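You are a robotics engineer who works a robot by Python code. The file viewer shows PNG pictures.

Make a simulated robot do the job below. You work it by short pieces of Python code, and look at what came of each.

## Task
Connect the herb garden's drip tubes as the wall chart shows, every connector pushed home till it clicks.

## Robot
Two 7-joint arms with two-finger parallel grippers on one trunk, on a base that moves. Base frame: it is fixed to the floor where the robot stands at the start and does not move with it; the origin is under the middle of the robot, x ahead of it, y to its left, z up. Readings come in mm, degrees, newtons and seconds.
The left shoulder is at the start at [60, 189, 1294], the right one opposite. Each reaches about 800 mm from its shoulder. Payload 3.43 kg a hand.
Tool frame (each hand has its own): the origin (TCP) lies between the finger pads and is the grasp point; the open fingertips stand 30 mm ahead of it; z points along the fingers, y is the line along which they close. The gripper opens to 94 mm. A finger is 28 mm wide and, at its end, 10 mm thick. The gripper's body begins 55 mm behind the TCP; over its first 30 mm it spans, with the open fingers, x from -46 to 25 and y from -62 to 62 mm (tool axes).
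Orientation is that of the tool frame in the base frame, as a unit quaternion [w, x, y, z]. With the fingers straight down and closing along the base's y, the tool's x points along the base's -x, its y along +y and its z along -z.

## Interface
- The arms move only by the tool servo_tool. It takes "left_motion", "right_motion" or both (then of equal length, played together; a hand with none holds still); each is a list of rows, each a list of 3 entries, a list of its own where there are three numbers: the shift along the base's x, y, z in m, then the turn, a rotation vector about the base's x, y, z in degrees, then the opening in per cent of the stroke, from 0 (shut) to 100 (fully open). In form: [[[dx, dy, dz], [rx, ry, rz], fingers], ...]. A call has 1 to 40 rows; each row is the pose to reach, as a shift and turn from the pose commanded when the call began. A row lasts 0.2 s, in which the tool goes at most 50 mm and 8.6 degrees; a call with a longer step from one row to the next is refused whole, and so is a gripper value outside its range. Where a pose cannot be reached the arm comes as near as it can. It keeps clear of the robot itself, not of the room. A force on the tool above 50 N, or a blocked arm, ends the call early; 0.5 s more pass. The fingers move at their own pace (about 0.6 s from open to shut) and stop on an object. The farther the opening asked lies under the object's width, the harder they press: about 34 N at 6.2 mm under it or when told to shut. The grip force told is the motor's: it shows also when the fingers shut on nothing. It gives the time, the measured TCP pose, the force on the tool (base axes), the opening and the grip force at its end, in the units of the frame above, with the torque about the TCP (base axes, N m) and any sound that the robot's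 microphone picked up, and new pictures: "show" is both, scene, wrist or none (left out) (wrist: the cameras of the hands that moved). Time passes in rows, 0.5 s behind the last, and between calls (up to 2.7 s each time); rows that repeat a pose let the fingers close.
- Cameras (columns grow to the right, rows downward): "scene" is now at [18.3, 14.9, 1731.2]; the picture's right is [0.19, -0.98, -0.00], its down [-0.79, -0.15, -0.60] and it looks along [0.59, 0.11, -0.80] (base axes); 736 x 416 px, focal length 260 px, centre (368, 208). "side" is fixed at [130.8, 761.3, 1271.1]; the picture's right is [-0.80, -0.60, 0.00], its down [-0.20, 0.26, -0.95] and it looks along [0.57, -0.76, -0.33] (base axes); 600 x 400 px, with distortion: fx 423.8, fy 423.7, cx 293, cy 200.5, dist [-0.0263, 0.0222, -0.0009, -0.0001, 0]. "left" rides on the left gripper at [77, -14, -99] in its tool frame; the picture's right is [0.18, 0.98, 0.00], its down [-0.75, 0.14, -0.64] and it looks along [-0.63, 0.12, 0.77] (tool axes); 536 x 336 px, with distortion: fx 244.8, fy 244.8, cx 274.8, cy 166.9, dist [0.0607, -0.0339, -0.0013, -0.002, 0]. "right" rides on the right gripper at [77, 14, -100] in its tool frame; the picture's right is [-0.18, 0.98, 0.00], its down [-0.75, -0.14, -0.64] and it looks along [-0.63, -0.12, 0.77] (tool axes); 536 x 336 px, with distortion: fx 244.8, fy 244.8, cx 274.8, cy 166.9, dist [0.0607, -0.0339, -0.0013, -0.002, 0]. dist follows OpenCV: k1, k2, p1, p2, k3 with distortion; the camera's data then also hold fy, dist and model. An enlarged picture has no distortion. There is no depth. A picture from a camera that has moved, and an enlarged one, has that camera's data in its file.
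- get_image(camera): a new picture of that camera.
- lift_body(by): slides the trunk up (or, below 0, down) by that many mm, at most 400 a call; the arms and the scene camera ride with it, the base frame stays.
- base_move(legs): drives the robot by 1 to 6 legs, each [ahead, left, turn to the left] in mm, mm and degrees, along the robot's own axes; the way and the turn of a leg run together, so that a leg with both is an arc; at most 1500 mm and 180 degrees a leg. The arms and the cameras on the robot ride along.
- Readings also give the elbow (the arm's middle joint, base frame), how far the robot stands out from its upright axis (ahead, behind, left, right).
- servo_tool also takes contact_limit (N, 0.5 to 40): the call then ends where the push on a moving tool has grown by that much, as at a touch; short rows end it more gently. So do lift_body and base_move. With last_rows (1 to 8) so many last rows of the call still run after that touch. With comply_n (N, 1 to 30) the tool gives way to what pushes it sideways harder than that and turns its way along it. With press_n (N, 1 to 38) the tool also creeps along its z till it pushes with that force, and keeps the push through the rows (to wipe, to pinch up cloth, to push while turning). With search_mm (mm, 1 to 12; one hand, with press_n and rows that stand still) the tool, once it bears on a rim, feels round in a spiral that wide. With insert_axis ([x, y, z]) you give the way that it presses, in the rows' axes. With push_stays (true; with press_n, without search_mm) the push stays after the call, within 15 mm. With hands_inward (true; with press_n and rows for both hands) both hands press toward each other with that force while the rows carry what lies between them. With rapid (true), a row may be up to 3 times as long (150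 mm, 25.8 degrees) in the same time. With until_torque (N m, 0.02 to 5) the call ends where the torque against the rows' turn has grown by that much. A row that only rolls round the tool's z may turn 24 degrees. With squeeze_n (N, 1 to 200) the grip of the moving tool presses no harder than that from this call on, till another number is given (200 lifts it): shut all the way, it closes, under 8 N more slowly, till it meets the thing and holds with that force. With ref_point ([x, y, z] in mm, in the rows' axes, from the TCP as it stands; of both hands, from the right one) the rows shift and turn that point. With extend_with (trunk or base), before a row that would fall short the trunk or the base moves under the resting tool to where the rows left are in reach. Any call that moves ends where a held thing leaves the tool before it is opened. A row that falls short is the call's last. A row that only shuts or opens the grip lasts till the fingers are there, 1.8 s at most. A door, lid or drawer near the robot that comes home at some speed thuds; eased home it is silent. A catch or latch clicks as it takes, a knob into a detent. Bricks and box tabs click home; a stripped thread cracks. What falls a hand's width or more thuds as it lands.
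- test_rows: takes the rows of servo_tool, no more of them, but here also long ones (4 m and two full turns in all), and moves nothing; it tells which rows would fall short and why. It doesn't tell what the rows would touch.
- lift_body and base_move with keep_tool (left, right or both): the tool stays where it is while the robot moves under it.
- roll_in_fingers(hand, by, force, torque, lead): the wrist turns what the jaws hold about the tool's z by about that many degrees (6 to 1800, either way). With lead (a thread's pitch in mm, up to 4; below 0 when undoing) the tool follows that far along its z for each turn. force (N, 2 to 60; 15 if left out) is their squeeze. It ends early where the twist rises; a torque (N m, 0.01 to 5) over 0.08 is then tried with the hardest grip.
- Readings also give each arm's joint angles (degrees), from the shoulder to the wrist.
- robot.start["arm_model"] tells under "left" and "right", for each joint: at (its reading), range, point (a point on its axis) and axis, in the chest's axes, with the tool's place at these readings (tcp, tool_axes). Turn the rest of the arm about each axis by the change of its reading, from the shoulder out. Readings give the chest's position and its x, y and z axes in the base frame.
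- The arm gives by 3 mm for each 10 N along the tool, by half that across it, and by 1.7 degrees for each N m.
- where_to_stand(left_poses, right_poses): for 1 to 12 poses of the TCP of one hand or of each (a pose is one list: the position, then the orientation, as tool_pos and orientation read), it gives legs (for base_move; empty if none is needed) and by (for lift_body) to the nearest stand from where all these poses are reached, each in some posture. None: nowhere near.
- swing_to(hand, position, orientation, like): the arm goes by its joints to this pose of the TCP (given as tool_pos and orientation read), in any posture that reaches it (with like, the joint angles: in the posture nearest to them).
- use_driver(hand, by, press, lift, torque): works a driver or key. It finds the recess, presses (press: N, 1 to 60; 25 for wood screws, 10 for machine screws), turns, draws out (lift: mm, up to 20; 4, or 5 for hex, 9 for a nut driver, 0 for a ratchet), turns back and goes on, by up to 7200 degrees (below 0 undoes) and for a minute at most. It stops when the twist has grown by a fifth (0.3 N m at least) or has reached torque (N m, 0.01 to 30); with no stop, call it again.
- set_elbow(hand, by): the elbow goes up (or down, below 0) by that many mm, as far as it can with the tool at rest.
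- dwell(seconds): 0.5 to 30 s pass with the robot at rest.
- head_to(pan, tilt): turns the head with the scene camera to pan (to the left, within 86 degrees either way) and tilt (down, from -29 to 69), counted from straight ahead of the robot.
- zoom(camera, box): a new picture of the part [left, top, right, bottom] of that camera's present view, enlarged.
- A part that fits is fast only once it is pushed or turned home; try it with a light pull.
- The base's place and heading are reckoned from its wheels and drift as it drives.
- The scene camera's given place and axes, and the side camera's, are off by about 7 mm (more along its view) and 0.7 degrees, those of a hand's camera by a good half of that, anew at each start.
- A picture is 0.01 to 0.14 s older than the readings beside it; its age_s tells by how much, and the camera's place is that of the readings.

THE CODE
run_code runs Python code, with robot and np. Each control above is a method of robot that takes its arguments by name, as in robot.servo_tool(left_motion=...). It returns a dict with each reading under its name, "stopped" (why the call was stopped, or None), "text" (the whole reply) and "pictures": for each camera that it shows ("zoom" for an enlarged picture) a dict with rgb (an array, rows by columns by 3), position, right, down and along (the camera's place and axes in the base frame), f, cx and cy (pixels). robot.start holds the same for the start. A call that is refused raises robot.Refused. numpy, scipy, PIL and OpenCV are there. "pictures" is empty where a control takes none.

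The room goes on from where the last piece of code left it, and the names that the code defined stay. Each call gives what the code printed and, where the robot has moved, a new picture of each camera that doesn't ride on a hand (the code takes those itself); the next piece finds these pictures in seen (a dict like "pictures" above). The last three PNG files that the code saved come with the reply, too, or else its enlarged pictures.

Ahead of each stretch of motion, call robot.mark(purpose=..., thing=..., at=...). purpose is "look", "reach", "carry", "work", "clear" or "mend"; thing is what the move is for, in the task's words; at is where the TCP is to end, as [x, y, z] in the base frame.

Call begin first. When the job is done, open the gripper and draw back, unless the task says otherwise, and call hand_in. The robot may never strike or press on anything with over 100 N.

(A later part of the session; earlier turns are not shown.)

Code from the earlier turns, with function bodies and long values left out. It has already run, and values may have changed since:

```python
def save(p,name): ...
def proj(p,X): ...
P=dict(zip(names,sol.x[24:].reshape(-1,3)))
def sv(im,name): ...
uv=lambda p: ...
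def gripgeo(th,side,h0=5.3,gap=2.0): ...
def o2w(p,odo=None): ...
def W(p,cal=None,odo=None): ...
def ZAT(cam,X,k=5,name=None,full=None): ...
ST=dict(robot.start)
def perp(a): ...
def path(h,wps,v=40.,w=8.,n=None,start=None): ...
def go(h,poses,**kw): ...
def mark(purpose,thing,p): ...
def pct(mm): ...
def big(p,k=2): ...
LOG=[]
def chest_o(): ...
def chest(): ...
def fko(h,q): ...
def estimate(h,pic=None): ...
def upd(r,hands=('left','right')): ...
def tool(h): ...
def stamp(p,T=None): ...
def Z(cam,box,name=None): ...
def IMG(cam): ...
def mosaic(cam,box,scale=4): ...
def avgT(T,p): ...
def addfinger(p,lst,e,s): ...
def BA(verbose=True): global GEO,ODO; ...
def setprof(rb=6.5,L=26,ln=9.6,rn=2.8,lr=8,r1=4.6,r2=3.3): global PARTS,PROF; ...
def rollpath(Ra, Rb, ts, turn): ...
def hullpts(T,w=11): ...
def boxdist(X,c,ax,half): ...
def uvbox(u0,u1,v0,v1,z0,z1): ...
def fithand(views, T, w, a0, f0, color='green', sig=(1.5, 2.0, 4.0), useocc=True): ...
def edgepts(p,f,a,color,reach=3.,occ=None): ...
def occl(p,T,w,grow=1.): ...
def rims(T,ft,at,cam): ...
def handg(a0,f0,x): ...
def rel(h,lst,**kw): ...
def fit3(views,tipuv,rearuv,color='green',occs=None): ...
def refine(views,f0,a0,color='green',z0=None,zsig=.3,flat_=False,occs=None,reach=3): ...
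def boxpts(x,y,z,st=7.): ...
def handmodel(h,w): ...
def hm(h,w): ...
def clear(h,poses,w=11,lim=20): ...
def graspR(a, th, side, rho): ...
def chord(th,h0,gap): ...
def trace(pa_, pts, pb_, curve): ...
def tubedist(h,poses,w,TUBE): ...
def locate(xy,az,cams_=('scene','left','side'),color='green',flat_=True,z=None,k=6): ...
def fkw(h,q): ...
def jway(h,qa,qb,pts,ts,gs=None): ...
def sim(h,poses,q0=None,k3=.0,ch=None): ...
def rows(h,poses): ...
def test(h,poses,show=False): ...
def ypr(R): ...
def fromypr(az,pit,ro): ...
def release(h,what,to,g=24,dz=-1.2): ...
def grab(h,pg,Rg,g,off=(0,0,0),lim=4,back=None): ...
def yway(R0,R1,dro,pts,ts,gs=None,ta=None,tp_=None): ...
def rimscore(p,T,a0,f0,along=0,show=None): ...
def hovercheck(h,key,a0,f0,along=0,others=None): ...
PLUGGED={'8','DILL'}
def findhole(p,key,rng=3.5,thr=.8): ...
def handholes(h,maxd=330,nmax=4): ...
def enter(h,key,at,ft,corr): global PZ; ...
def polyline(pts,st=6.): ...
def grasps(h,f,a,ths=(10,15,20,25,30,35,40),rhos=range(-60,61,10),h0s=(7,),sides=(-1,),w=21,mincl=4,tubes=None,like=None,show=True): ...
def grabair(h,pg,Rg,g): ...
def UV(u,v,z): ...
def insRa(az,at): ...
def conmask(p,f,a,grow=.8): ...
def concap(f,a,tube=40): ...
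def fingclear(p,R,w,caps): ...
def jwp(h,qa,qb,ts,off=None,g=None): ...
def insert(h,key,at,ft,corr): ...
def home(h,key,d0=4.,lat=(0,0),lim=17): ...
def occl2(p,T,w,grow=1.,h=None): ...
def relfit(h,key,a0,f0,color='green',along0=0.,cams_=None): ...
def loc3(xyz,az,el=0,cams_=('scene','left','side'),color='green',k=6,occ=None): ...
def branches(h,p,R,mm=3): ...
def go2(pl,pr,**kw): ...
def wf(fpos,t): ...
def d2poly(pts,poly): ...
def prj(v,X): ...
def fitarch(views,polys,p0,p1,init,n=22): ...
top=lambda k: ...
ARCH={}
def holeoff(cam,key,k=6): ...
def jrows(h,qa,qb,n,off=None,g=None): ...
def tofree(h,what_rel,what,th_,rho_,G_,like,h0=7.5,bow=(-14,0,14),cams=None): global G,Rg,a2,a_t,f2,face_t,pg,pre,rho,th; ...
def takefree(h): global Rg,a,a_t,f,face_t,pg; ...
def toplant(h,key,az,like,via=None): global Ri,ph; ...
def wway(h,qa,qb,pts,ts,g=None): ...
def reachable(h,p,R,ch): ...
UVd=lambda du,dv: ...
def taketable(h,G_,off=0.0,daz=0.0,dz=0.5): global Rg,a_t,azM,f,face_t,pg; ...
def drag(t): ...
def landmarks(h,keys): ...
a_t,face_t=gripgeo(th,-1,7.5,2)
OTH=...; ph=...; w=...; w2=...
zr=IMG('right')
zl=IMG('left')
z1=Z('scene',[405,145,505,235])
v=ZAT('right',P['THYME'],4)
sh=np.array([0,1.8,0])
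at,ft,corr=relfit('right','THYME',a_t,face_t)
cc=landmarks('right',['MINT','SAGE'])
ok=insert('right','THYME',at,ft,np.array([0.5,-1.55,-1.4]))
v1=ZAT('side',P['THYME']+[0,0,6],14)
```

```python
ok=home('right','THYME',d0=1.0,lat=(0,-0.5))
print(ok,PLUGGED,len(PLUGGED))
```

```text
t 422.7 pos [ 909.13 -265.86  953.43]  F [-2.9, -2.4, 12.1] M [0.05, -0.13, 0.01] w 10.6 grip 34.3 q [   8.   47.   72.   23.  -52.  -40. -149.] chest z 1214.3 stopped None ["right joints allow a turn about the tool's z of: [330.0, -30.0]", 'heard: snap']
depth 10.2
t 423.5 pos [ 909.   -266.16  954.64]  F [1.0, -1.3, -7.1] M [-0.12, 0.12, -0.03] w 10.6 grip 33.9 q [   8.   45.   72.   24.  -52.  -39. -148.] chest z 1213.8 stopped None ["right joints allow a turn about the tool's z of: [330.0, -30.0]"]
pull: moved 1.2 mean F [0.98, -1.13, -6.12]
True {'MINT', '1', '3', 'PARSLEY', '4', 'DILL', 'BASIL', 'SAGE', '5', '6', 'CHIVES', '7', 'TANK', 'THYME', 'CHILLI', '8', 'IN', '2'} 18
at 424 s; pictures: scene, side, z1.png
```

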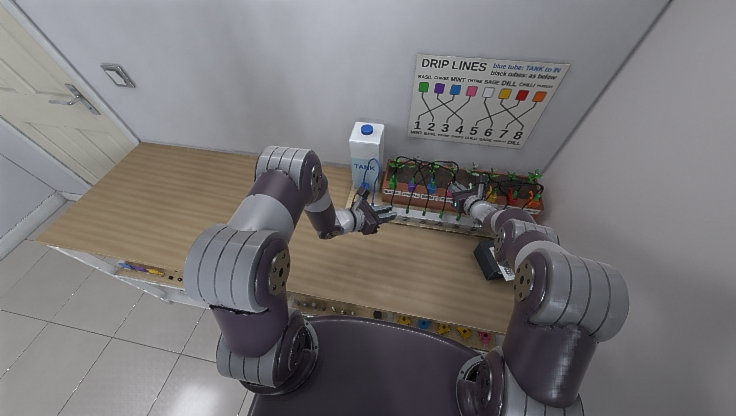

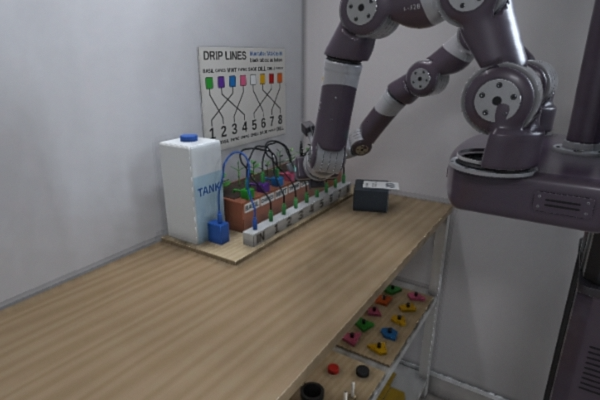

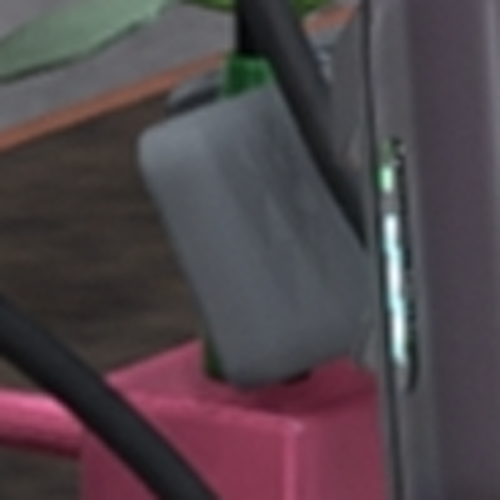

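```python
p0,Rc=tool('right'); endR=np.array([745,-365,1085.])
wr=[(p0-Rc[:,2]*32,Rc,pct(19)),(p0-Rc[:,2]*110+[0,0,8],Rc,pct(19)),(endR,fromypr(24,34,180),pct(60))]
pr=path('right',wr,v=28); okr=test('right',pr)
pl0,Rl=tool('left'); endL=np.array([685,10,1050.])
pl=path('left',[(endL,fromypr(-40,36,180),pct(60))],n=len(pr)); okl=test('left',pl)
print(len(pr),len(pl),[round(float(tubedist('right',[x],19,OTH))) for x in pr])
if okr:
    release('right','black tube',endR,g=19)
    pr=path('right',wr,v=28)
    if okl: r=go2(path('left',[(endL,fromypr(-40,36,180),pct(60))],n=len(pr)),pr)
    else: r=go('right',pr)
z1=Z('scene',[350,140,560,240]); save(z1,'s1.png'); z2=Z('side',[195,125,365,255]); save(z2,'s2.png'); z3=Z('scene',[405,45,580,155]); save(z3,'c.png')
```

```text
10 rows; min margin 11 min |j6| 40 err 0.0 end [  24.    0.   57.   98.  -62.  -41. -154.]
every row is in reach
10 rows; min margin 2 min |j6| 45 err 0.0 end [  10.    6.   55.  101.  -68.  -46. -160.]
every row is in reach
10 10 [15, 21, 35, 58, 80, 102, 127, 154, 178, 189]
t 424.3 pos [ 909.4  -266.61  958.07]  F [0.0, 0.5, 0.2] M [0.01, -0.02, 0.05] w 19.3 grip 0.0 q [   8.   45.   72.   24.  -52.  -40. -148.] chest z 1215.1 stopped None ["right joints allow a turn about the tool's z of: [330.0, -30.0]"]
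t 427.1 pos [ 685.91    9.37 1050.24] err [ 0.91 -0.63  0.24] 0.2deg F [0.9, -0.5, 0.8] M [0.0, 0.0, -0.03] w 60.0 grip 0.1 q [  10.    7.   53.  103.  -67.  -46. -161.] chest z 1215.0 stopped None ["left joints allow a turn about the tool's z of: [30.0, -340.0]", "right joints allow a turn about the tool's z of: [340.0, -30.0]"]
t 427.1 pos [ 746.53 -364.41 1082.03] err [ 1.53  0.59 -2.97] 0.2deg F [-0.8, 0.3, 0.7] M [0.02, 0.02, 0.0] w 59.7 grip 0.0 q [  24.  -19.   87.   75.  -76.  -36. -136.] chest z 1215.0 stopped None ["left joints allow a turn about the tool's z of: [30.0, -340.0]", "right joints allow a turn about the tool's z of: [340.0, -30.0]"]
at 427 s; pictures: scene, side, s1.png, s2.png, c.png
```

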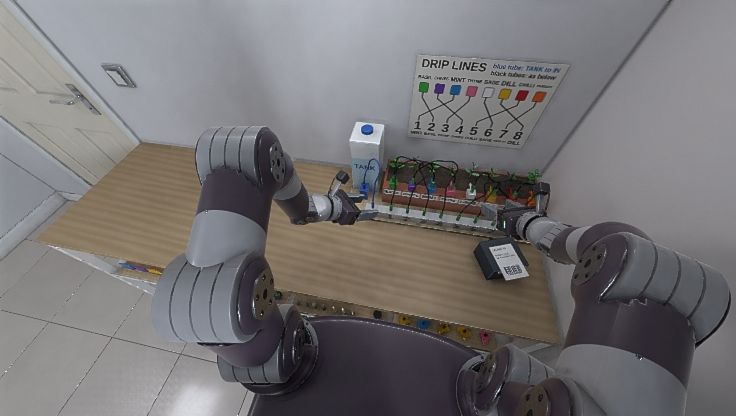

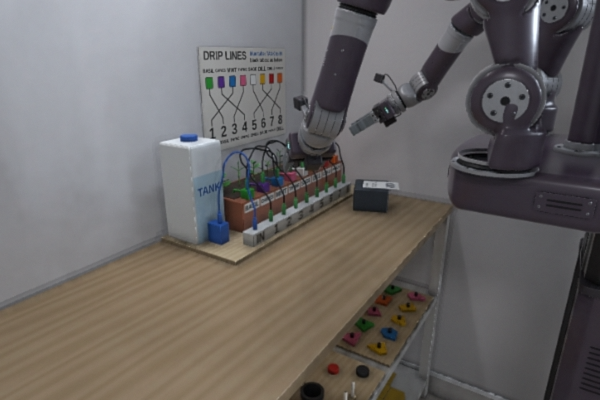

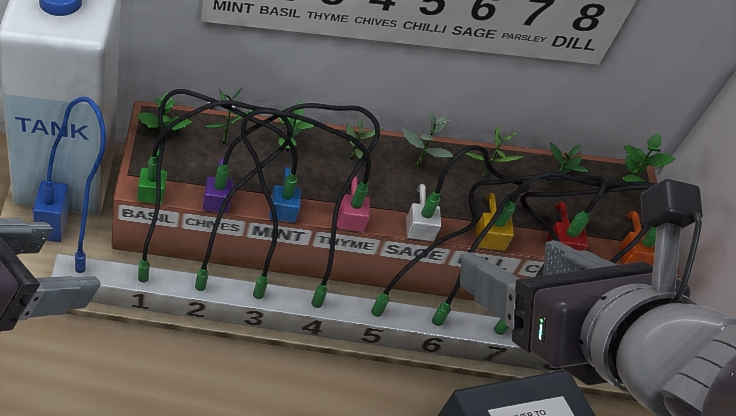

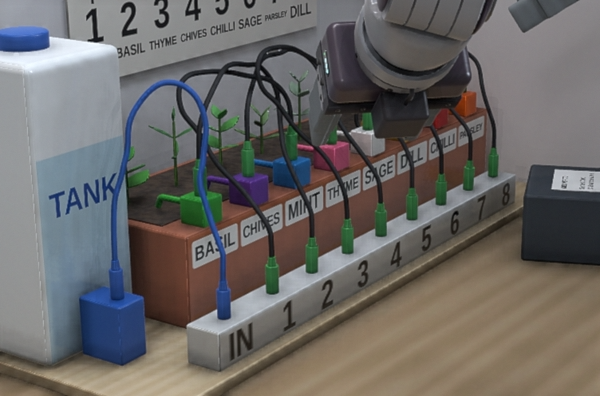

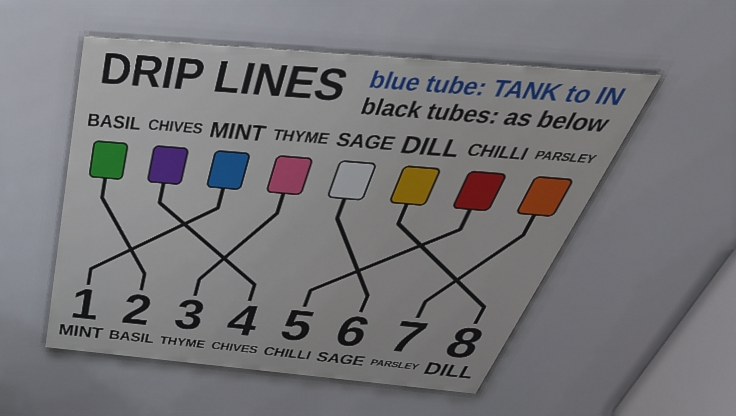

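```python
import cv2
def tile(cam,k,kk):
    v=W(ZAT(cam,P[k]+[0,0,14],kk)); im=v['rgb'].copy()
    c=np.array(proj(v,P[k]+[0,0,14])[:2]); s=np.linalg.norm(np.array(proj(v,P[k]+[0,0,14]+10*np.array(v['right']))[:2])-c)/10
    hw,hh=int(20*s),int(28*s); x,y=c.round().astype(int)
    pad=cv2.copyMakeBorder(im,600,600,600,600,cv2.BORDER_CONSTANT)
    t=cv2.resize(pad[y+600-hh:y+600+hh,x+600-hw:x+600+hw],(170,238),interpolation=cv2.INTER_CUBIC)
    cv2.putText(t,k,(3,16),cv2.FONT_HERSHEY_SIMPLEX,0.55,(255,255,0),2); return t
r1=[tile('side',k,10) for k in ['IN','1','2','3','4','5','6','7','8']]
r2=[tile('side',k,10) for k in ['TANK','BASIL','CHIVES','MINT']]+[tile('right',k,5) for k in ['THYME','SAGE','DILL','CHILLI','PARSLEY']]
sv(np.vstack([np.hstack(r1),np.hstack(r2)]),'all.png')
z=IMG('right'); save(z,'r.png')
print(ST['left_ft_force'],ST['right_ft_force'],ST['right_elbow'],uv(np.array(ST['right_elbow'])))
```

```text
[0.9, -0.5, 0.8] [-0.8, 0.3, 0.7] [406.3, -368.4, 1390.3] [ 377.53 -397.83 1390.3 ]
at 427 s; pictures: all.png, r.png
```

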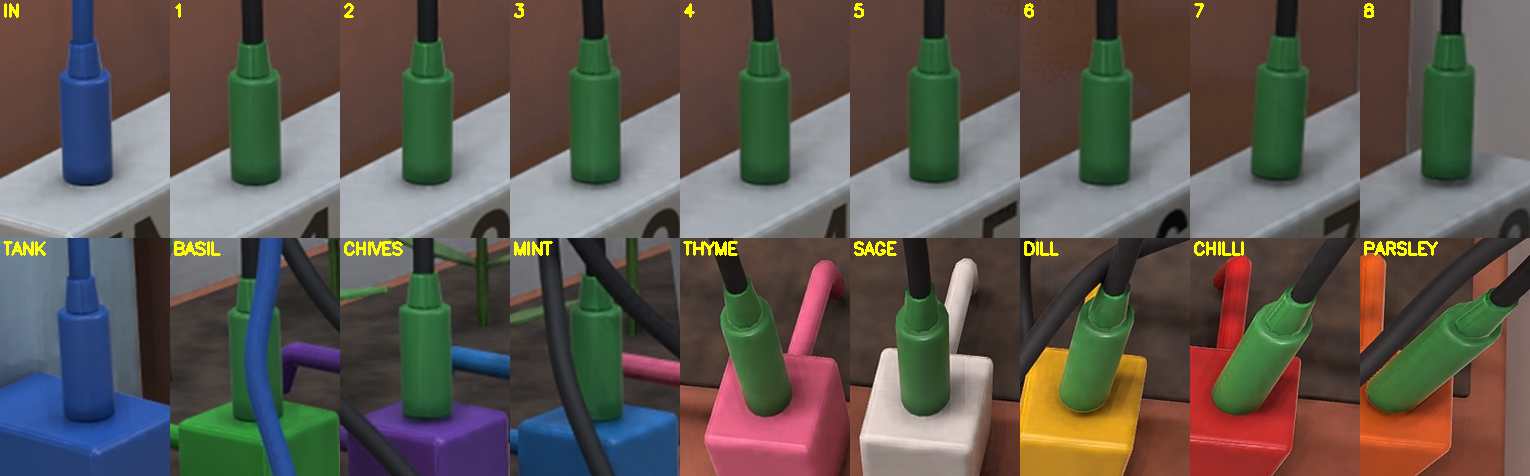

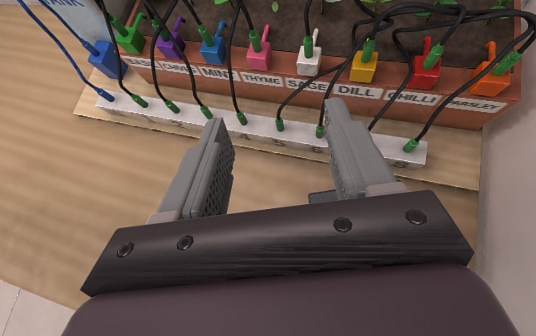

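```python
ims=[]
for k in ['4','5','6','7','8']:
    v=W(ZAT('side',P[k]+[0,0,14],14))
    f_,a_=refine([v],P[k].copy(),np.array([0.001,0,-1.]),'green')[:2]
    c=np.array(proj(v,P[k])[:2]); c2=np.array(proj(v,f_)[:2]); s=np.linalg.norm(np.array(proj(v,P[k]+[0,0,10])[:2])-c)/10
    print(k,'rise mm',round((c[1]-c2[1])/s,2))
    x,y=c.round().astype(int); t=cv2.resize(v['rgb'][y-45:y+35,x-45:x+45],(315,280),interpolation=cv2.INTER_CUBIC); ims.append(t)
sv(np.hstack(ims),'feet.png')
```

```text
face [ 851.31 -238.14  847.4 ] axis [-0.01 -0.02 -1.  ] az -115.0 el -88.8 shifts [[-0.0, 0.0]] n [106] err 0.03
4 rise mm -0.43
face [ 855.03 -298.73  848.37] axis [ 0.02 -0.05 -1.  ] az -70.2 el -86.9 shifts [[-0.0, 0.0]] n [106] err 0.04
5 rise mm 0.08
face [ 858.41 -359.1   847.15] axis [-0.17  0.26 -0.95] az 122.9 el -72.3 shifts [[0.0, 0.0]] n [107] err 0.07
6 rise mm -1.69
face [ 855.86 -409.4   852.01] axis [-0.11  0.25 -0.96] az 113.4 el -74.1 shifts [[-0.1, 0.0]] n [120] err 0.05
7 rise mm -0.91
face [ 867.09 -482.04  848.41] axis [-0.15  0.24 -0.96] az 121.5 el -73.6 shifts [[-0.0, 0.0]] n [120] err 0.04
8 rise mm -0.53
at 427 s; pictures: fit.png, feet.png
```

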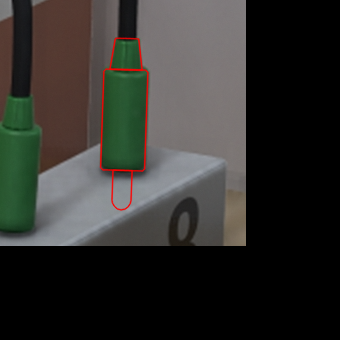

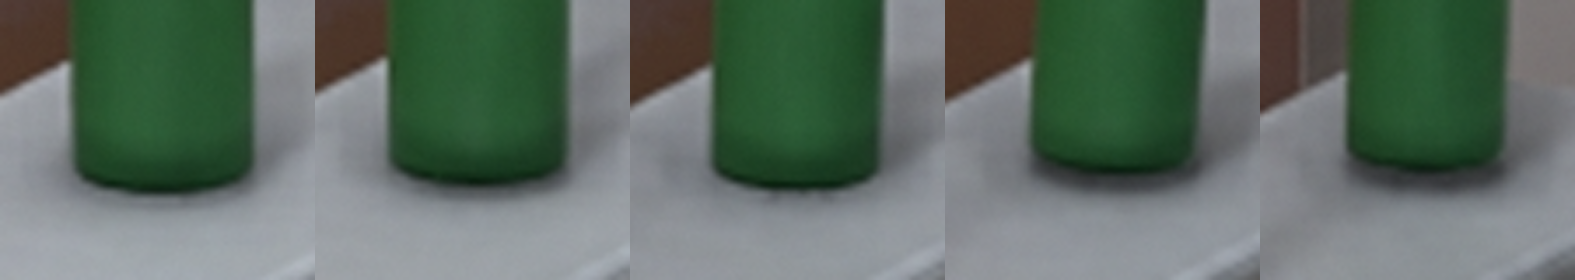

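```python
print(len(LOG),type(LOG[0]) if LOG else None)
for i,x in enumerate(LOG):
    s=str(x)
    if 'snap' in s or 'click' in s:
        for j in (i-1,i,i+1,i+2):
            if j<len(LOG):
                y=LOG[j]
                if isinstance(y,dict): print(j,y.get('clock'),y.get('right_tool_pos'),y.get('right_ft_force'),y.get('right_width'),[l for l in y.get('text','').split('\n') if 'heard' in l or 'mean' in l])
                else: print(j,str(y)[:200])
        print()
        if i>70: break
v1=ZAT('right',P['8']+[0,0,8],8); v2=ZAT('left',P['7']+[0,0,8],8)
```

```text
308 <class 'dict'>
at 427 s; pictures: 1709_zoom.png, 1711_zoom.png
```

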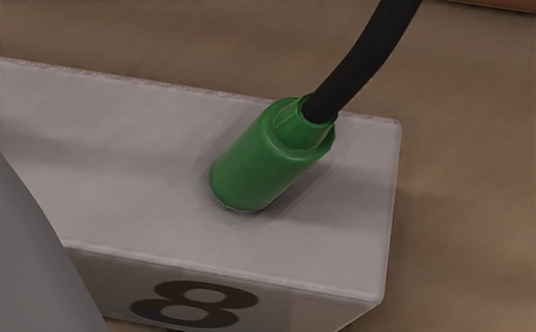

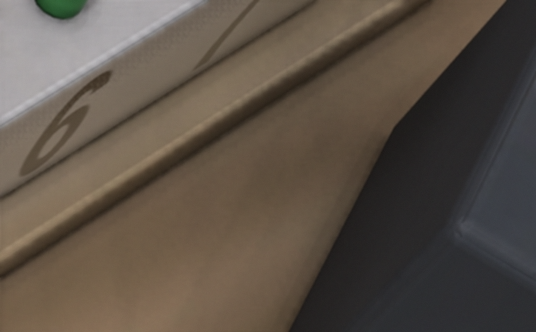

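```python
print(LOG[0].keys())
last=None
for i,y in enumerate(LOG):
    p=y.get('right_tool_pos')
    if p is None or y.get('clock',0)>146: continue
    pw=o2w(np.array(p)) if not isinstance(o2w(np.array(p)),tuple) else o2w(np.array(p))[0]
    if last==y.get('clock'): continue
    last=y.get('clock')
    if pw[2]<905 and pw[0]>800 and pw[1]<-330: print(i,y.get('clock'),np.round(pw,1),y.get('right_ft_force'),y.get('right_width'),[k for k in y if 'heard' in k or 'sound' in k or 'mean' in k],y.get('heard'))
```

```text
dict_keys(['h', 'q', 'ch', 'pr', 'pc', 'Rr', 'Rc'])
at 427 s; pictures: none, as the robot has not moved
```

```python
prev=None
for i,y in enumerate(LOG):
    if y['h']!='right': continue
    p=np.array(y['pr']); 
    if prev is not None and np.linalg.norm(p-prev)<0.3: continue
    prev=p
    if p[2]<905 and p[0]>800 and p[1]<-300: print(i,p.round(1),np.round(y['pc'],1))
```

```text
8 [ 854.6 -461.6  901.1] [ 853.1 -461.7  903.5]
10 [ 851.5 -459.8  883.3] [ 852.8 -461.7  884.7]
12 [ 851.7 -460.4  879. ] [ 853.2 -460.6  879.8]
14 [ 851.9 -460.9  879.4] [ 852.3 -460.8  878.4]
15 [ 851.5 -460.1  879.3] [ 851.8 -459.9  879.4]
19 [ 805.7 -368.7  867.4] [ 806.4 -368.9  868.4]
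20 [ 807.5 -375.7  846.9] [ 810.4 -375.8  846.6]
41 [ 837.  -430.6  901. ] [ 838.3 -429.8  903.2]
42 [ 836.7 -428.5  888.5] [ 837.7 -428.1  888.5]
44 [ 837.9 -429.1  881.4] [ 837.2 -428.4  882.6]
46 [ 837.5 -429.1  882.2] [ 839.2 -429.6  884.3]
70 [ 837.1 -345.4  895.2] [ 838.6 -347.1  895.5]
72 [ 836.7 -346.8  881.8] [ 837.7 -347.7  884.4]
74 [ 836.2 -347.   873.5] [ 838.  -347.9  876.6]
76 [ 836.6 -347.3  873.8] [ 838.1 -346.6  876.1]
78 [ 836.7 -347.5  874. ] [ 837.4 -346.5  876.9]
80 [ 839.3 -349.1  874.8] [ 838.7 -349.7  876.3]
at 427 s; pictures: none, as the robot has not moved
```

```python
import os,glob
print(os.getcwd(),sorted(glob.glob('*.png'))[:30],len(glob.glob('*.png')))
for k in ['THYME','SAGE','DILL','CHILLI','PARSLEY','MINT','CHIVES']:
    vs=[W(ZAT('right',P[k]+[0,0,14],5)),W(ZAT('scene',P[k]+[0,0,14],10))]
    # rear rim height from the hand camera, with the axis held over the socket
    v=vs[0]
    f_,a_=refine([v],P[k].copy(),np.array([0.001,0,-1.]),'green',z0=P[k][2]+13,zsig=0.05)[:2]
```

```text
/workdir/runs/start0 ['a.png', 'all.png', 'b.png', 'c.png', 'feet.png', 'fit.png', 'h.png', 'l.png', 'm.png', 'o.png', 'r.png', 's.png', 's1.png', 's2.png', 'z1.png', 'z2.png', 'z3.png'] 17
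face [ 932.54 -252.    926.86] axis [ 0.08  0.07 -0.99] az 40.2 el -83.6 shifts [[-0.0, 0.0]] n [105] err 0.18
face [ 934.32 -324.78  926.79] axis [-0.03 -0.02 -1.  ] az -144.5 el -87.8 shifts [[-0.0, -0.0]] n [104] err 0.07
face [ 940.86 -395.47  926.78] axis [ 0.01  0.02 -1.  ] az 62.3 el -88.9 shifts [[-0.0, -0.0]] n [108] err 0.15
face [ 945.27 -466.2   926.79] axis [ 0.03 -0.01 -1.  ] az -27.1 el -88.4 shifts [[-0.0, -0.0]] n [106] err 0.17
face [ 950.57 -537.54  926.79] axis [ 0.04  0.01 -1.  ] az 11.3 el -87.8 shifts [[-0.0, -0.0]] n [107] err 0.15
face [ 925.39 -182.66  926.79] axis [ 0.01  0.02 -1.  ] az 58.6 el -88.9 shifts [[0.0, -0.0]] n [120] err 0.10
face [ 917.71 -114.25  927.35] axis [-0.22 -0.19 -0.96] az -138.7 el -73.0 shifts [[-0.0, -0.0]] n [120] err 0.18
at 427 s; pictures: fit.png
```

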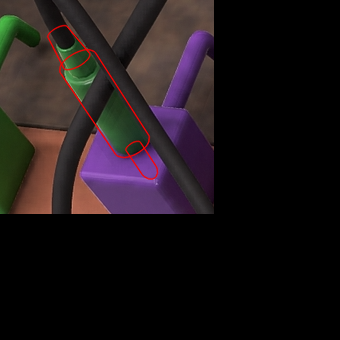

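```python
G=19
for th_ in (35,40):
  a_,f_=gripgeo(th_,-1,6.5,2)
  for az in (0,8,16):
    R_=insRa(az,a_)
    for k,oth in (('7','68'),('8','67')):
        p_=P[k]+[0,0,1]-R_@f_; way=[(p_-R_[:,2]*d,R_,None) for d in (0,15,30)]+[(p_-[0,0,2],R_,None)]
        print(th_,az,k,clear('right',way,G,30),round(float(tubedist('right',way,G,np.vstack([polyline(ARCH[o],4) for o in oth])))),round(float(tubedist('right',way,G,polyline(ARCH[k],4)[6:]))),branches('right',p_,R_)[:1])
```

```text
35 0 7 {'tip/printer': 15.0, 'tip/manifold': 1.1, 'body/printer': 0.5, 'body/manifold': 24.8} 38 29 [[19, 40, 87, 23, -27, -27, -164]]
35 0 8 {'tip/printer': 8.9, 'tip/manifold': 1.1, 'body/printer': 0.5, 'body/manifold': 24.9} 36 28 [[27, 48, 69, 37, -38, -31, -160]]
35 8 7 {'tip/printer': 14.8, 'tip/manifold': 1.1, 'body/printer': 0.5, 'body/manifold': 25.0} 38 28 [[22, 45, 70, 41, -39, -35, -162]]
35 8 8 {'tip/printer': 7.8, 'tip/manifold': 1.1, 'body/printer': 0.5, 'body/manifold': 25.1} 40 28 [[31, 57, 44, 57, -47, -39, -161]]
35 16 7 {'tip/printer': 15.3, 'tip/manifold': 1.1, 'body/printer': 0.5, 'body/manifold': 22.0} 35 28 [[26, 52, 54, 53, -51, -40, -160]]
35 16 8 {'tip/printer': 6.2, 'tip/manifold': 1.1, 'body/printer': 0.5, 'body/manifold': 22.2, 'body/rwall': 18.6} 44 28 [[33, 60, 41, 55, -63, -41, -154]]
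40 0 7 {'tip/printer': 18.4, 'tip/manifold': 1.1, 'body/printer': 8.3, 'body/manifold': 26.6} 38 27 [[18, 39, 81, 30, -30, -22, -161]]
40 0 8 {'tip/printer': 11.6, 'tip/manifold': 1.1, 'body/printer': 8.3, 'body/manifold': 26.7} 35 26 [[27, 50, 54, 52, -37, -29, -161]]
40 8 7 {'tip/printer': 18.3, 'tip/manifold': 1.1, 'body/printer': 8.3, 'body/manifold': 26.8} 37 27 [[22, 45, 63, 48, -42, -30, -159]]
40 8 8 {'tip/printer': 10.3, 'tip/manifold': 1.1, 'body/printer': 7.5, 'body/manifold': 27.0} 39 27 [[30, 55, 46, 55, -52, -32, -155]]
40 16 7 {'tip/printer': 18.9, 'tip/manifold': 1.1, 'body/printer': 8.3, 'body/manifold': 23.9} 34 26 [[25, 53, 46, 60, -53, -35, -158]]
40 16 8 {'tip/printer': 9.0, 'tip/manifold': 1.1, 'body/printer': 5.8, 'body/manifold': 24.2, 'body/rwall': 21.3} 43 27 [[32, 57, 44, 52, -69, -35, -146]]
at 427 s; pictures: none, as the robot has not moved
```

```python
th=50; a_t=np.array([-np.cos(np.radians(th)),0,np.sin(np.radians(th))]); face_t=np.array([-5,0,30.])+10.5*a_t
for az in (8,16):
    R_=insRa(az,a_t)
    for k,oth in (('7','68'),('8','67')):
        p_=P[k]+[0,0,1]-R_@face_t; way=[(p_-R_[:,2]*d,R_,None) for d in (0,15,30,45)]+[(p_-[0,0,2],R_,None)]
        print(az,k,clear('right',way,G,30),round(float(tubedist('right',way,G,np.vstack([polyline(ARCH[o],4) for o in oth])))),round(float(tubedist('right',way,G,polyline(ARCH[k],4)[6:]))),branches('right',p_,R_)[:1])
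R7=insRa(14,a_t); p7=P['7']+[0,0,1]-R7@face_t; pre7=p7-R7[:,2]*30+[-6,0,0]
pr0,Rr0=tool('right')
wr=[((pr0+pre7)/2+[-18,0,12],fromypr(19,43,180),pct(30)),(pre7,R7,pct(G))]
pr=path('right',wr,v=26); okr=test('right',pr+[(p7-R7[:,2]*15,R7,pct(G)),(p7,R7,pct(G)),(p7-[0,0,6],R7,pct(G))],True)
print(clear('right',pr,30,40),[round(float(tubedist('right',[x],30,OTH))) for x in pr])
endL=np.array([670,130,1075.]); pl=path('left',[(endL,fromypr(-32,42,180),pct(60))],n=len(pr)); okl=test('left',pl)
```

```text
8 7 {'tip/manifold': 3.8, 'body/printer': 26.0, 'body/manifold': 27.8} 35 16 [[20, 49, 48, 56, -55, -18, -145]]
8 8 {'tip/printer': 23.2, 'tip/manifold': 3.8, 'body/printer': 20.3, 'body/manifold': 27.9} 34 17 [[27, 52, 49, 46, -82, -19, -123]]
16 7 {'tip/manifold': 3.8, 'body/printer': 26.0, 'body/manifold': 26.4} 30 15 [[22, 53, 41, 59, -70, -22, -138]]
16 8 {'tip/printer': 21.4, 'tip/manifold': 3.8, 'body/printer': 18.4, 'body/manifold': 26.4, 'body/rwall': 27.2} 36 17 [[29, 54, 49, 41, -98, -25, -115]]
13 rows; min margin 6 min |j6| 21 err 0.0 end [  22.   53.   42.   58.  -66.  -21. -141.]
[  24.  -11.   79.   80.  -70.  -36. -142.]
[  25.    1.   72.   79.  -67.  -33. -146.]
[  24.   14.   66.   75.  -64.  -30. -148.]
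[  24.   26.   60.   70.  -63.  -27. -148.]
[  23.   39.   52.   65.  -64.  -24. -144.]
[  22.   48.   45.   61.  -66.  -22. -141.]
[  22.   53.   42.   58.  -66.  -21. -141.]
every row is in reach
{'tip/printer': 28.0, 'tip/manifold': 31.4, 'body/printer': 28.5} [180, 168, 152, 134, 116, 95, 75, 56, 40, 33]
10 rows; min margin 11 min |j6| 42 err 0.0 end [  28.   10.   39.  107.  -87.  -42. -149.]
every row is in reach
at 427 s; pictures: scene, side
```

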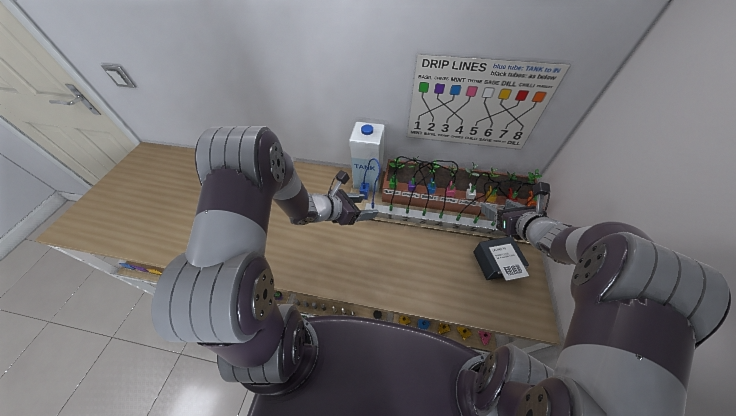

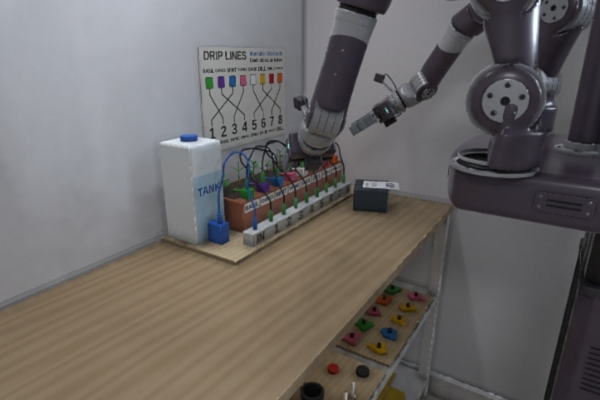

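```python
R7=insRa(10,a_t); p7=P['7']+[0,0,1]-R7@face_t; pre7=p7-R7[:,2]*30+[-6,0,0]
wr=[((pr0+pre7)/2+[-18,0,12],fromypr(17,43,180),pct(30)),(pre7,R7,pct(G))]
pr=path('right',wr,v=26); pl=path('left',[(endL,fromypr(-32,42,180),pct(60))],n=len(pr))
mark('mend','connector in port 7, 1 mm proud, to press fully home',p7)
r=go2(pl,pr)
c7=landmarks('right',['7'])
ims=[]
for k in ['THYME','SAGE','DILL','CHILLI','PARSLEY']:
    v=W(ZAT('side',P[k]+[0,0,10],14)); x,y=np.array(proj(v,P[k])[:2]).round().astype(int)
    ims.append(cv2.resize(v['rgb'][y-45:y+35,x-45:x+45],(315,280),interpolation=cv2.INTER_CUBIC))
sv(np.hstack(ims),'feet.png'); print(c7)
```

```text
t 429.9 pos [ 669.18  130.16 1072.69] err [-0.82  0.16 -2.31] 0.3deg F [-0.3, 0.3, -0.4] M [0.02, 0.01, -0.01] w 60.0 grip 0.0 q [  29.    8.   45.  104.  -88.  -43. -148.] chest z 1217.8 stopped None ["left joints allow a turn about the tool's z of: [40.0, -330.0]", "right joints allow a turn about the tool's z of: [330.0, -80.0]"]
t 429.9 pos [ 824.14 -431.92  907.47] err [-1.83 -0.45 -0.26] 0.5deg F [-0.4, 0.0, 0.0] M [-0.01, -0.02, 0.03] w 18.4 grip 0.0 q [  22.   34.   67.   48.  -70.  -19. -132.] chest z 1217.8 stopped None ["left joints allow a turn about the tool's z of: [40.0, -330.0]", "right joints allow a turn about the tool's z of: [330.0, -80.0]"]
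face [ 867.9  -423.09  847.18] axis [ 0.11  0.07 -0.99] az 33.2 el -82.2 shifts [[0.0, 0.0]] n [101] err 0.13
7 [0.24 1.39 0.  ] [ 0.24  0.13 -0.96]
[ 0.14 -1.19 -1.5 ]
at 430 s; pictures: scene, side, fit.png, feet.png
```

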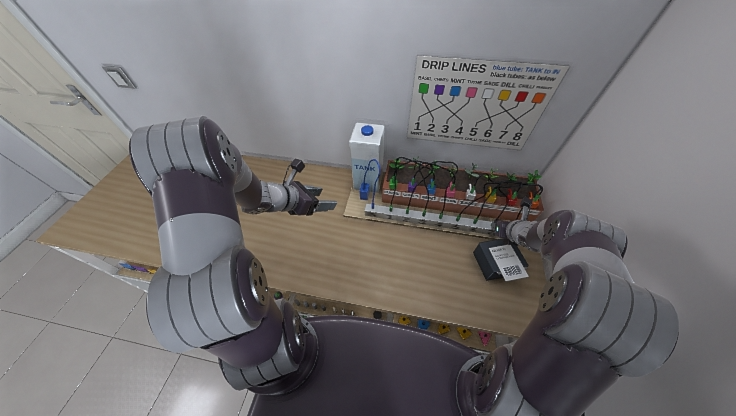

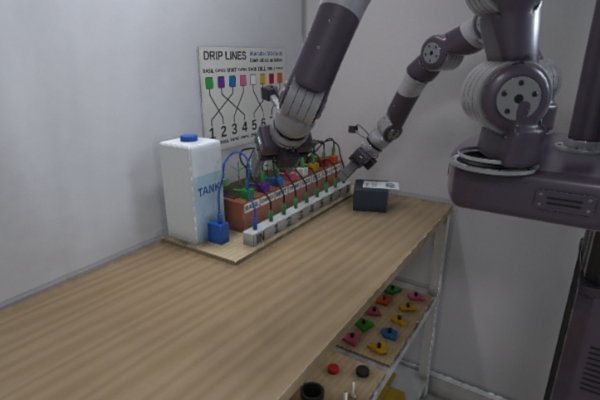

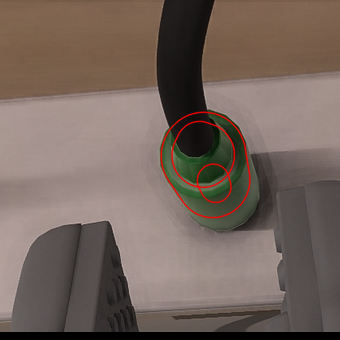

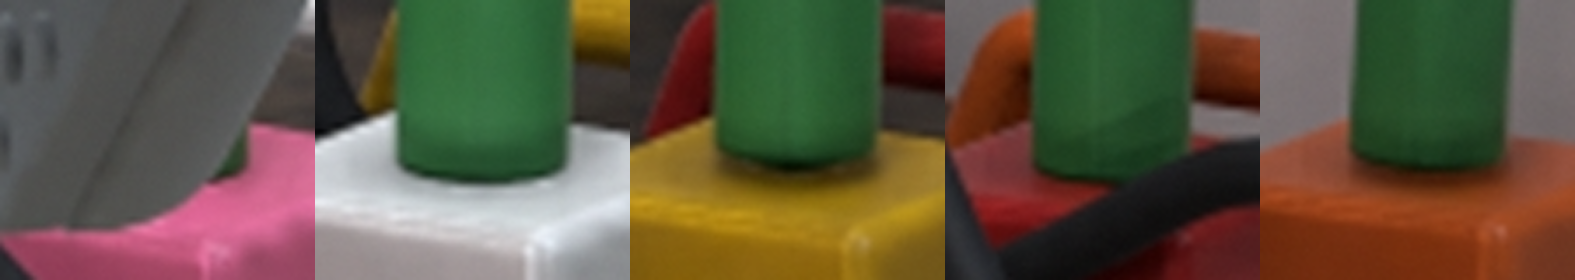

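```python
def repress(h,key,p_,R_,G_):
    grabair(h,p_,R_,G_)
    z0=tool(h)[0][2]
    r=rel(h,[([0,0,-d],0) for d in (1.5,3,4.2,5.2,6,6)],contact_limit=16)
    print('pressed',round(z0-tool(h)[0][2],1),'heard' ,[l for l in r['text'].split('\n') if 'heard' in l])
    return r
def feet(keys):
    ims=[]
    for k in keys:
        v=W(ZAT('side',P[k]+[0,0,10],14)); x,y=np.array(proj(v,P[k])[:2]).round().astype(int)
        ims.append(cv2.resize(v['rgb'][y-45:y+35,x-45:x+45],(315,280),interpolation=cv2.INTER_CUBIC))
    sv(np.hstack(ims),'feet.png')
p7=p7+np.array([0,1.1,1.0])
mark('work','connector in port 7, pressed fully home',p7-[0,0,2])
r=repress('right','7',p7,R7,G)
feet(['6','7','8'])
```

```text
t 432.0 pos [ 850.55 -427.17  885.77] err [-0.41 -0.15  0.02] 0.5deg F [-0.9, 0.8, 1.1] M [0.06, 0.02, 0.01] w 10.2 grip 30.8 q [  20.   45.   61.   43.  -71.  -18. -130.] chest z 1217.9 stopped None ["right joints allow a turn about the tool's z of: [330.0, -90.0]"]
t 433.4 pos [ 851.73 -426.44  885.17]  F [-0.8, -0.3, 9.9] M [0.03, -0.06, 0.03] w 10.2 grip 30.2 q [  20.   45.   61.   42.  -71.  -18. -130.] chest z 1219.4 stopped None ["right joints allow a turn about the tool's z of: [330.0, -90.0]"]
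pressed 0.6 heard []
at 433 s; pictures: scene, side, feet.png
```

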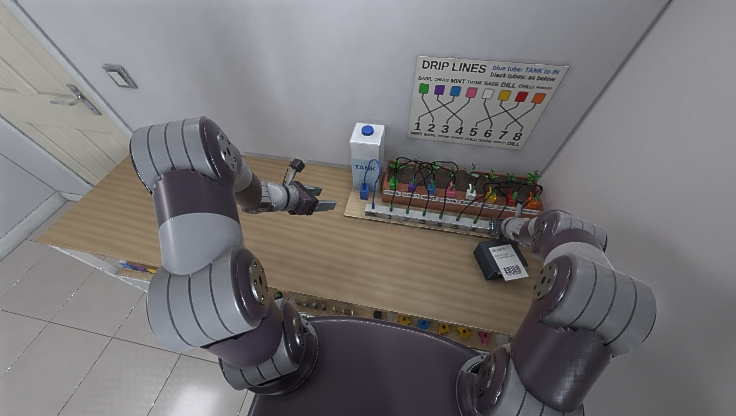

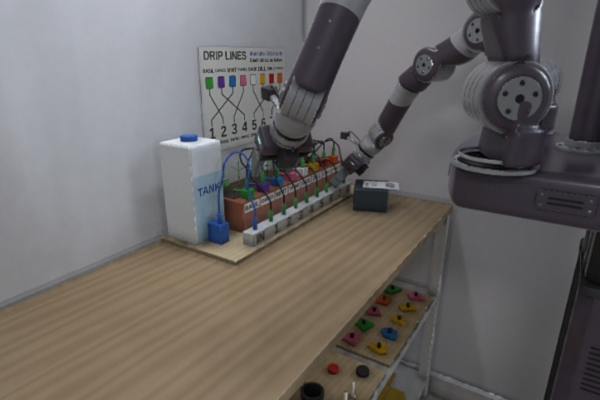

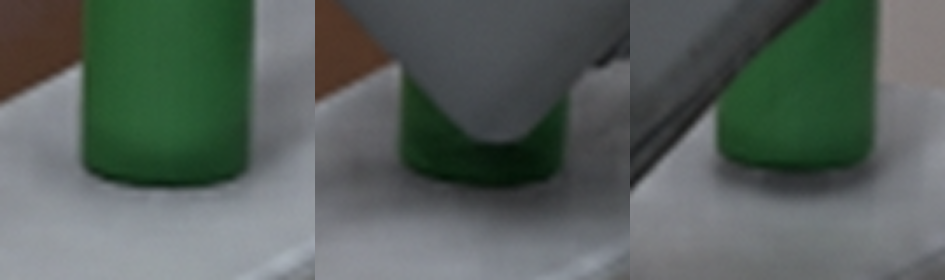

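```python
R8=insRa(8,a_t); p8=P['8']+[0,0,2]-R8@face_t; pre8=p8-R8[:,2]*30+[-6,0,0]
p0,Rc=tool('right'); p1=p0-Rc[:,2]*26+[-12,0,0]
w=[(p1,Rc,pct(G)),((p1+pre8)/2+[-6,0,3],R8,pct(G)),(pre8,R8,pct(G))]
ps=path('right',w,v=16); ok=test('right',ps+[(p8-R8[:,2]*15,R8,pct(G)),(p8,R8,pct(G)),(p8-[0,0,6],R8,pct(G))])
caps=[concap(P[k],np.array([0,0,-1.])) for k in '678']
cl=[round(float(fingclear(x[0],x[1],G,caps)),1) for x in ps]; c=clear('right',ps,G,30); print(cl,c)
if ok and min(cl)>2 and min(c.values())>3:
    release('right','connector in port 7',p1,g=G,dz=4.5)
    mark('mend','connector in port 8, 1 mm proud, to press fully home',p8)
    r=go('right',path('right',w,v=16))
    print(landmarks('right',['8'])); feet(['6','7','8'])
```

```text
11 rows; min margin 29 min |j6| 17 err 0.0 end [  27.   56.   40.   54.  -74.  -20. -132.]
every row is in reach
[1.0, 5.9, 12.5, 14.7, 19.1, 13.9, 11.2, 12.2] {'tip/printer': 16.2, 'tip/manifold': 11.3, 'body/printer': 24.3}
at 433 s; pictures: scene, side
```

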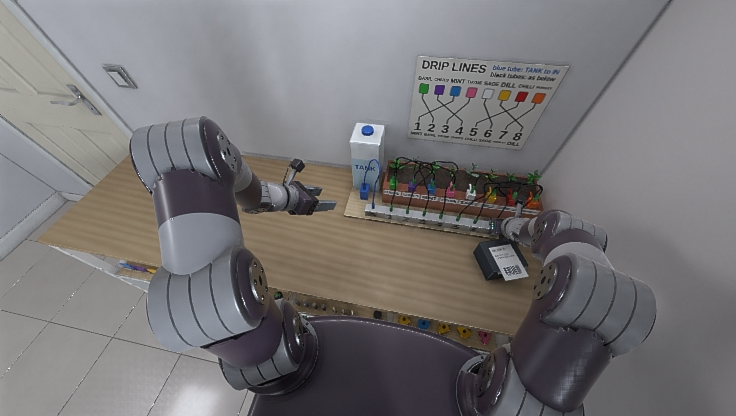

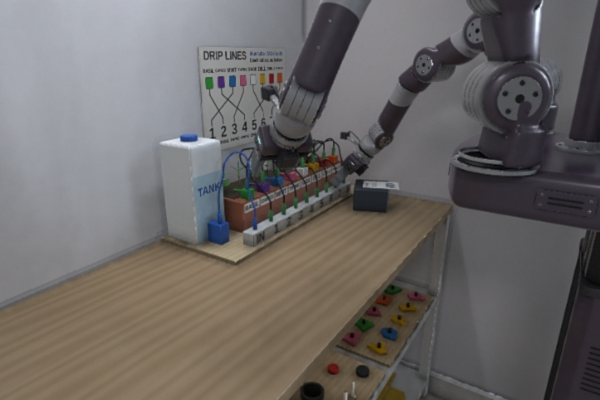

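```python
release('right','connector in port 7',p1,g=G,dz=4.5)
mark('mend','connector in port 8, 1 mm proud, to press fully home',p8)
r=go('right',path('right',w,v=16))
c8=landmarks('right',['8']); print(c8); feet(['6','7','8'])
```

```text
t 434.5 pos [ 851.1  -427.47  884.73]  F [-0.1, -0.9, 0.2] M [0.0, 0.01, 0.03] w 18.8 grip 0.1 q [  20.   45.   61.   42.  -71.  -17. -130.] chest z 1217.6 stopped None ["right joints allow a turn about the tool's z of: [330.0, -90.0]"]
t 436.6 pos [ 830.01 -491.82  908.31] err [-0.25  0.31 -0.42] 0.2deg F [0.1, 0.0, 1.0] M [-0.02, -0.02, -0.01] w 18.8 grip 0.0 q [  29.   42.   57.   50.  -80.  -20. -127.] chest z 1217.6 stopped None ["right joints allow a turn about the tool's z of: [320.0, -90.0]"]
face [ 870.3  -486.1   847.06] axis [-0.01  0.01 -1.  ] az 146.4 el -89.3 shifts [[-0.0, 0.0]] n [97] err 0.09
8 [-0.22  1.12  0.  ] [ 0.24  0.11 -0.96]
[ 0.59 -0.94 -1.5 ]
at 437 s; pictures: scene, side, fit.png, feet.png
```

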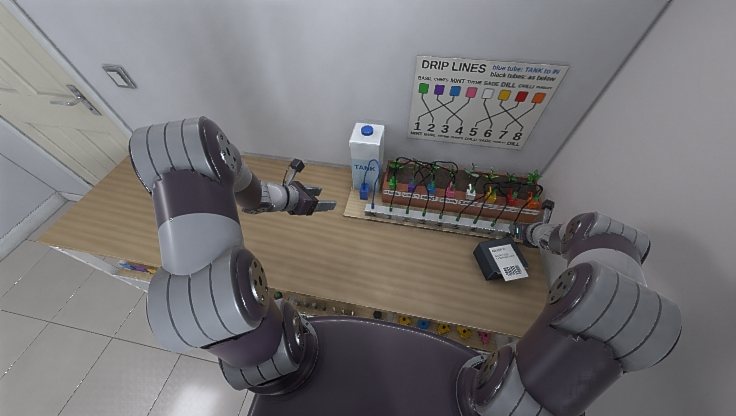

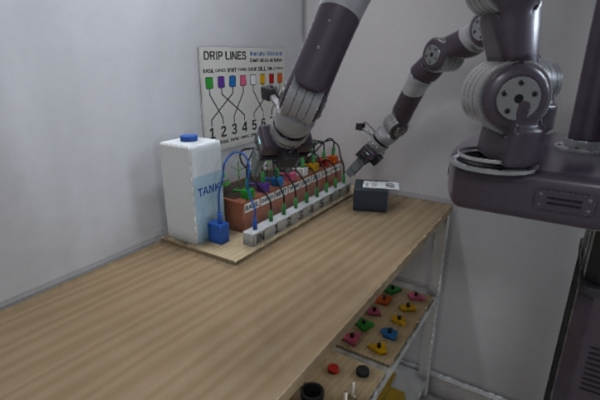

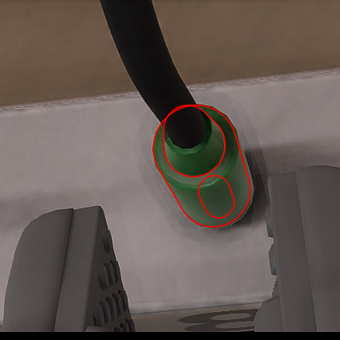

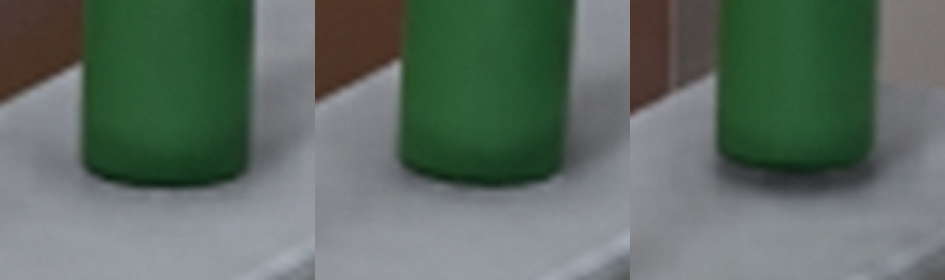

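```python
p8=p8+np.array([-0.3,1.0,0])
mark('work','connector in port 8, pressed fully home',p8-[0,0,2])
r=repress('right','8',p8,R8,G)
feet(['7','8','DILL','PARSLEY'])
z1=Z('scene',[455,158,555,232]); save(z1,'s1.png'); z2=Z('side',[298,130,358,200]); save(z2,'s2.png')
```

```text
t 439.1 pos [ 856.26 -488.59  884.88] err [ 1.21 -0.14 -0.87] 0.1deg F [-0.3, 1.3, -0.2] M [0.07, 0.03, 0.02] w 10.4 grip 32.7 q [  27.   52.   50.   45.  -82.  -20. -123.] chest z 1217.6 stopped None ["right joints allow a turn about the tool's z of: [320.0, -90.0]"]
t 440.5 pos [ 856.44 -489.27  883.14]  F [-1.1, 1.2, 10.9] M [0.06, -0.05, 0.07] w 10.4 grip 32.0 q [  27.   52.   50.   44.  -81.  -20. -124.] chest z 1218.7 stopped None ["right joints allow a turn about the tool's z of: [320.0, -90.0]"]
pressed 1.7 heard []
at 441 s; pictures: scene, side, feet.png, s1.png, s2.png
```

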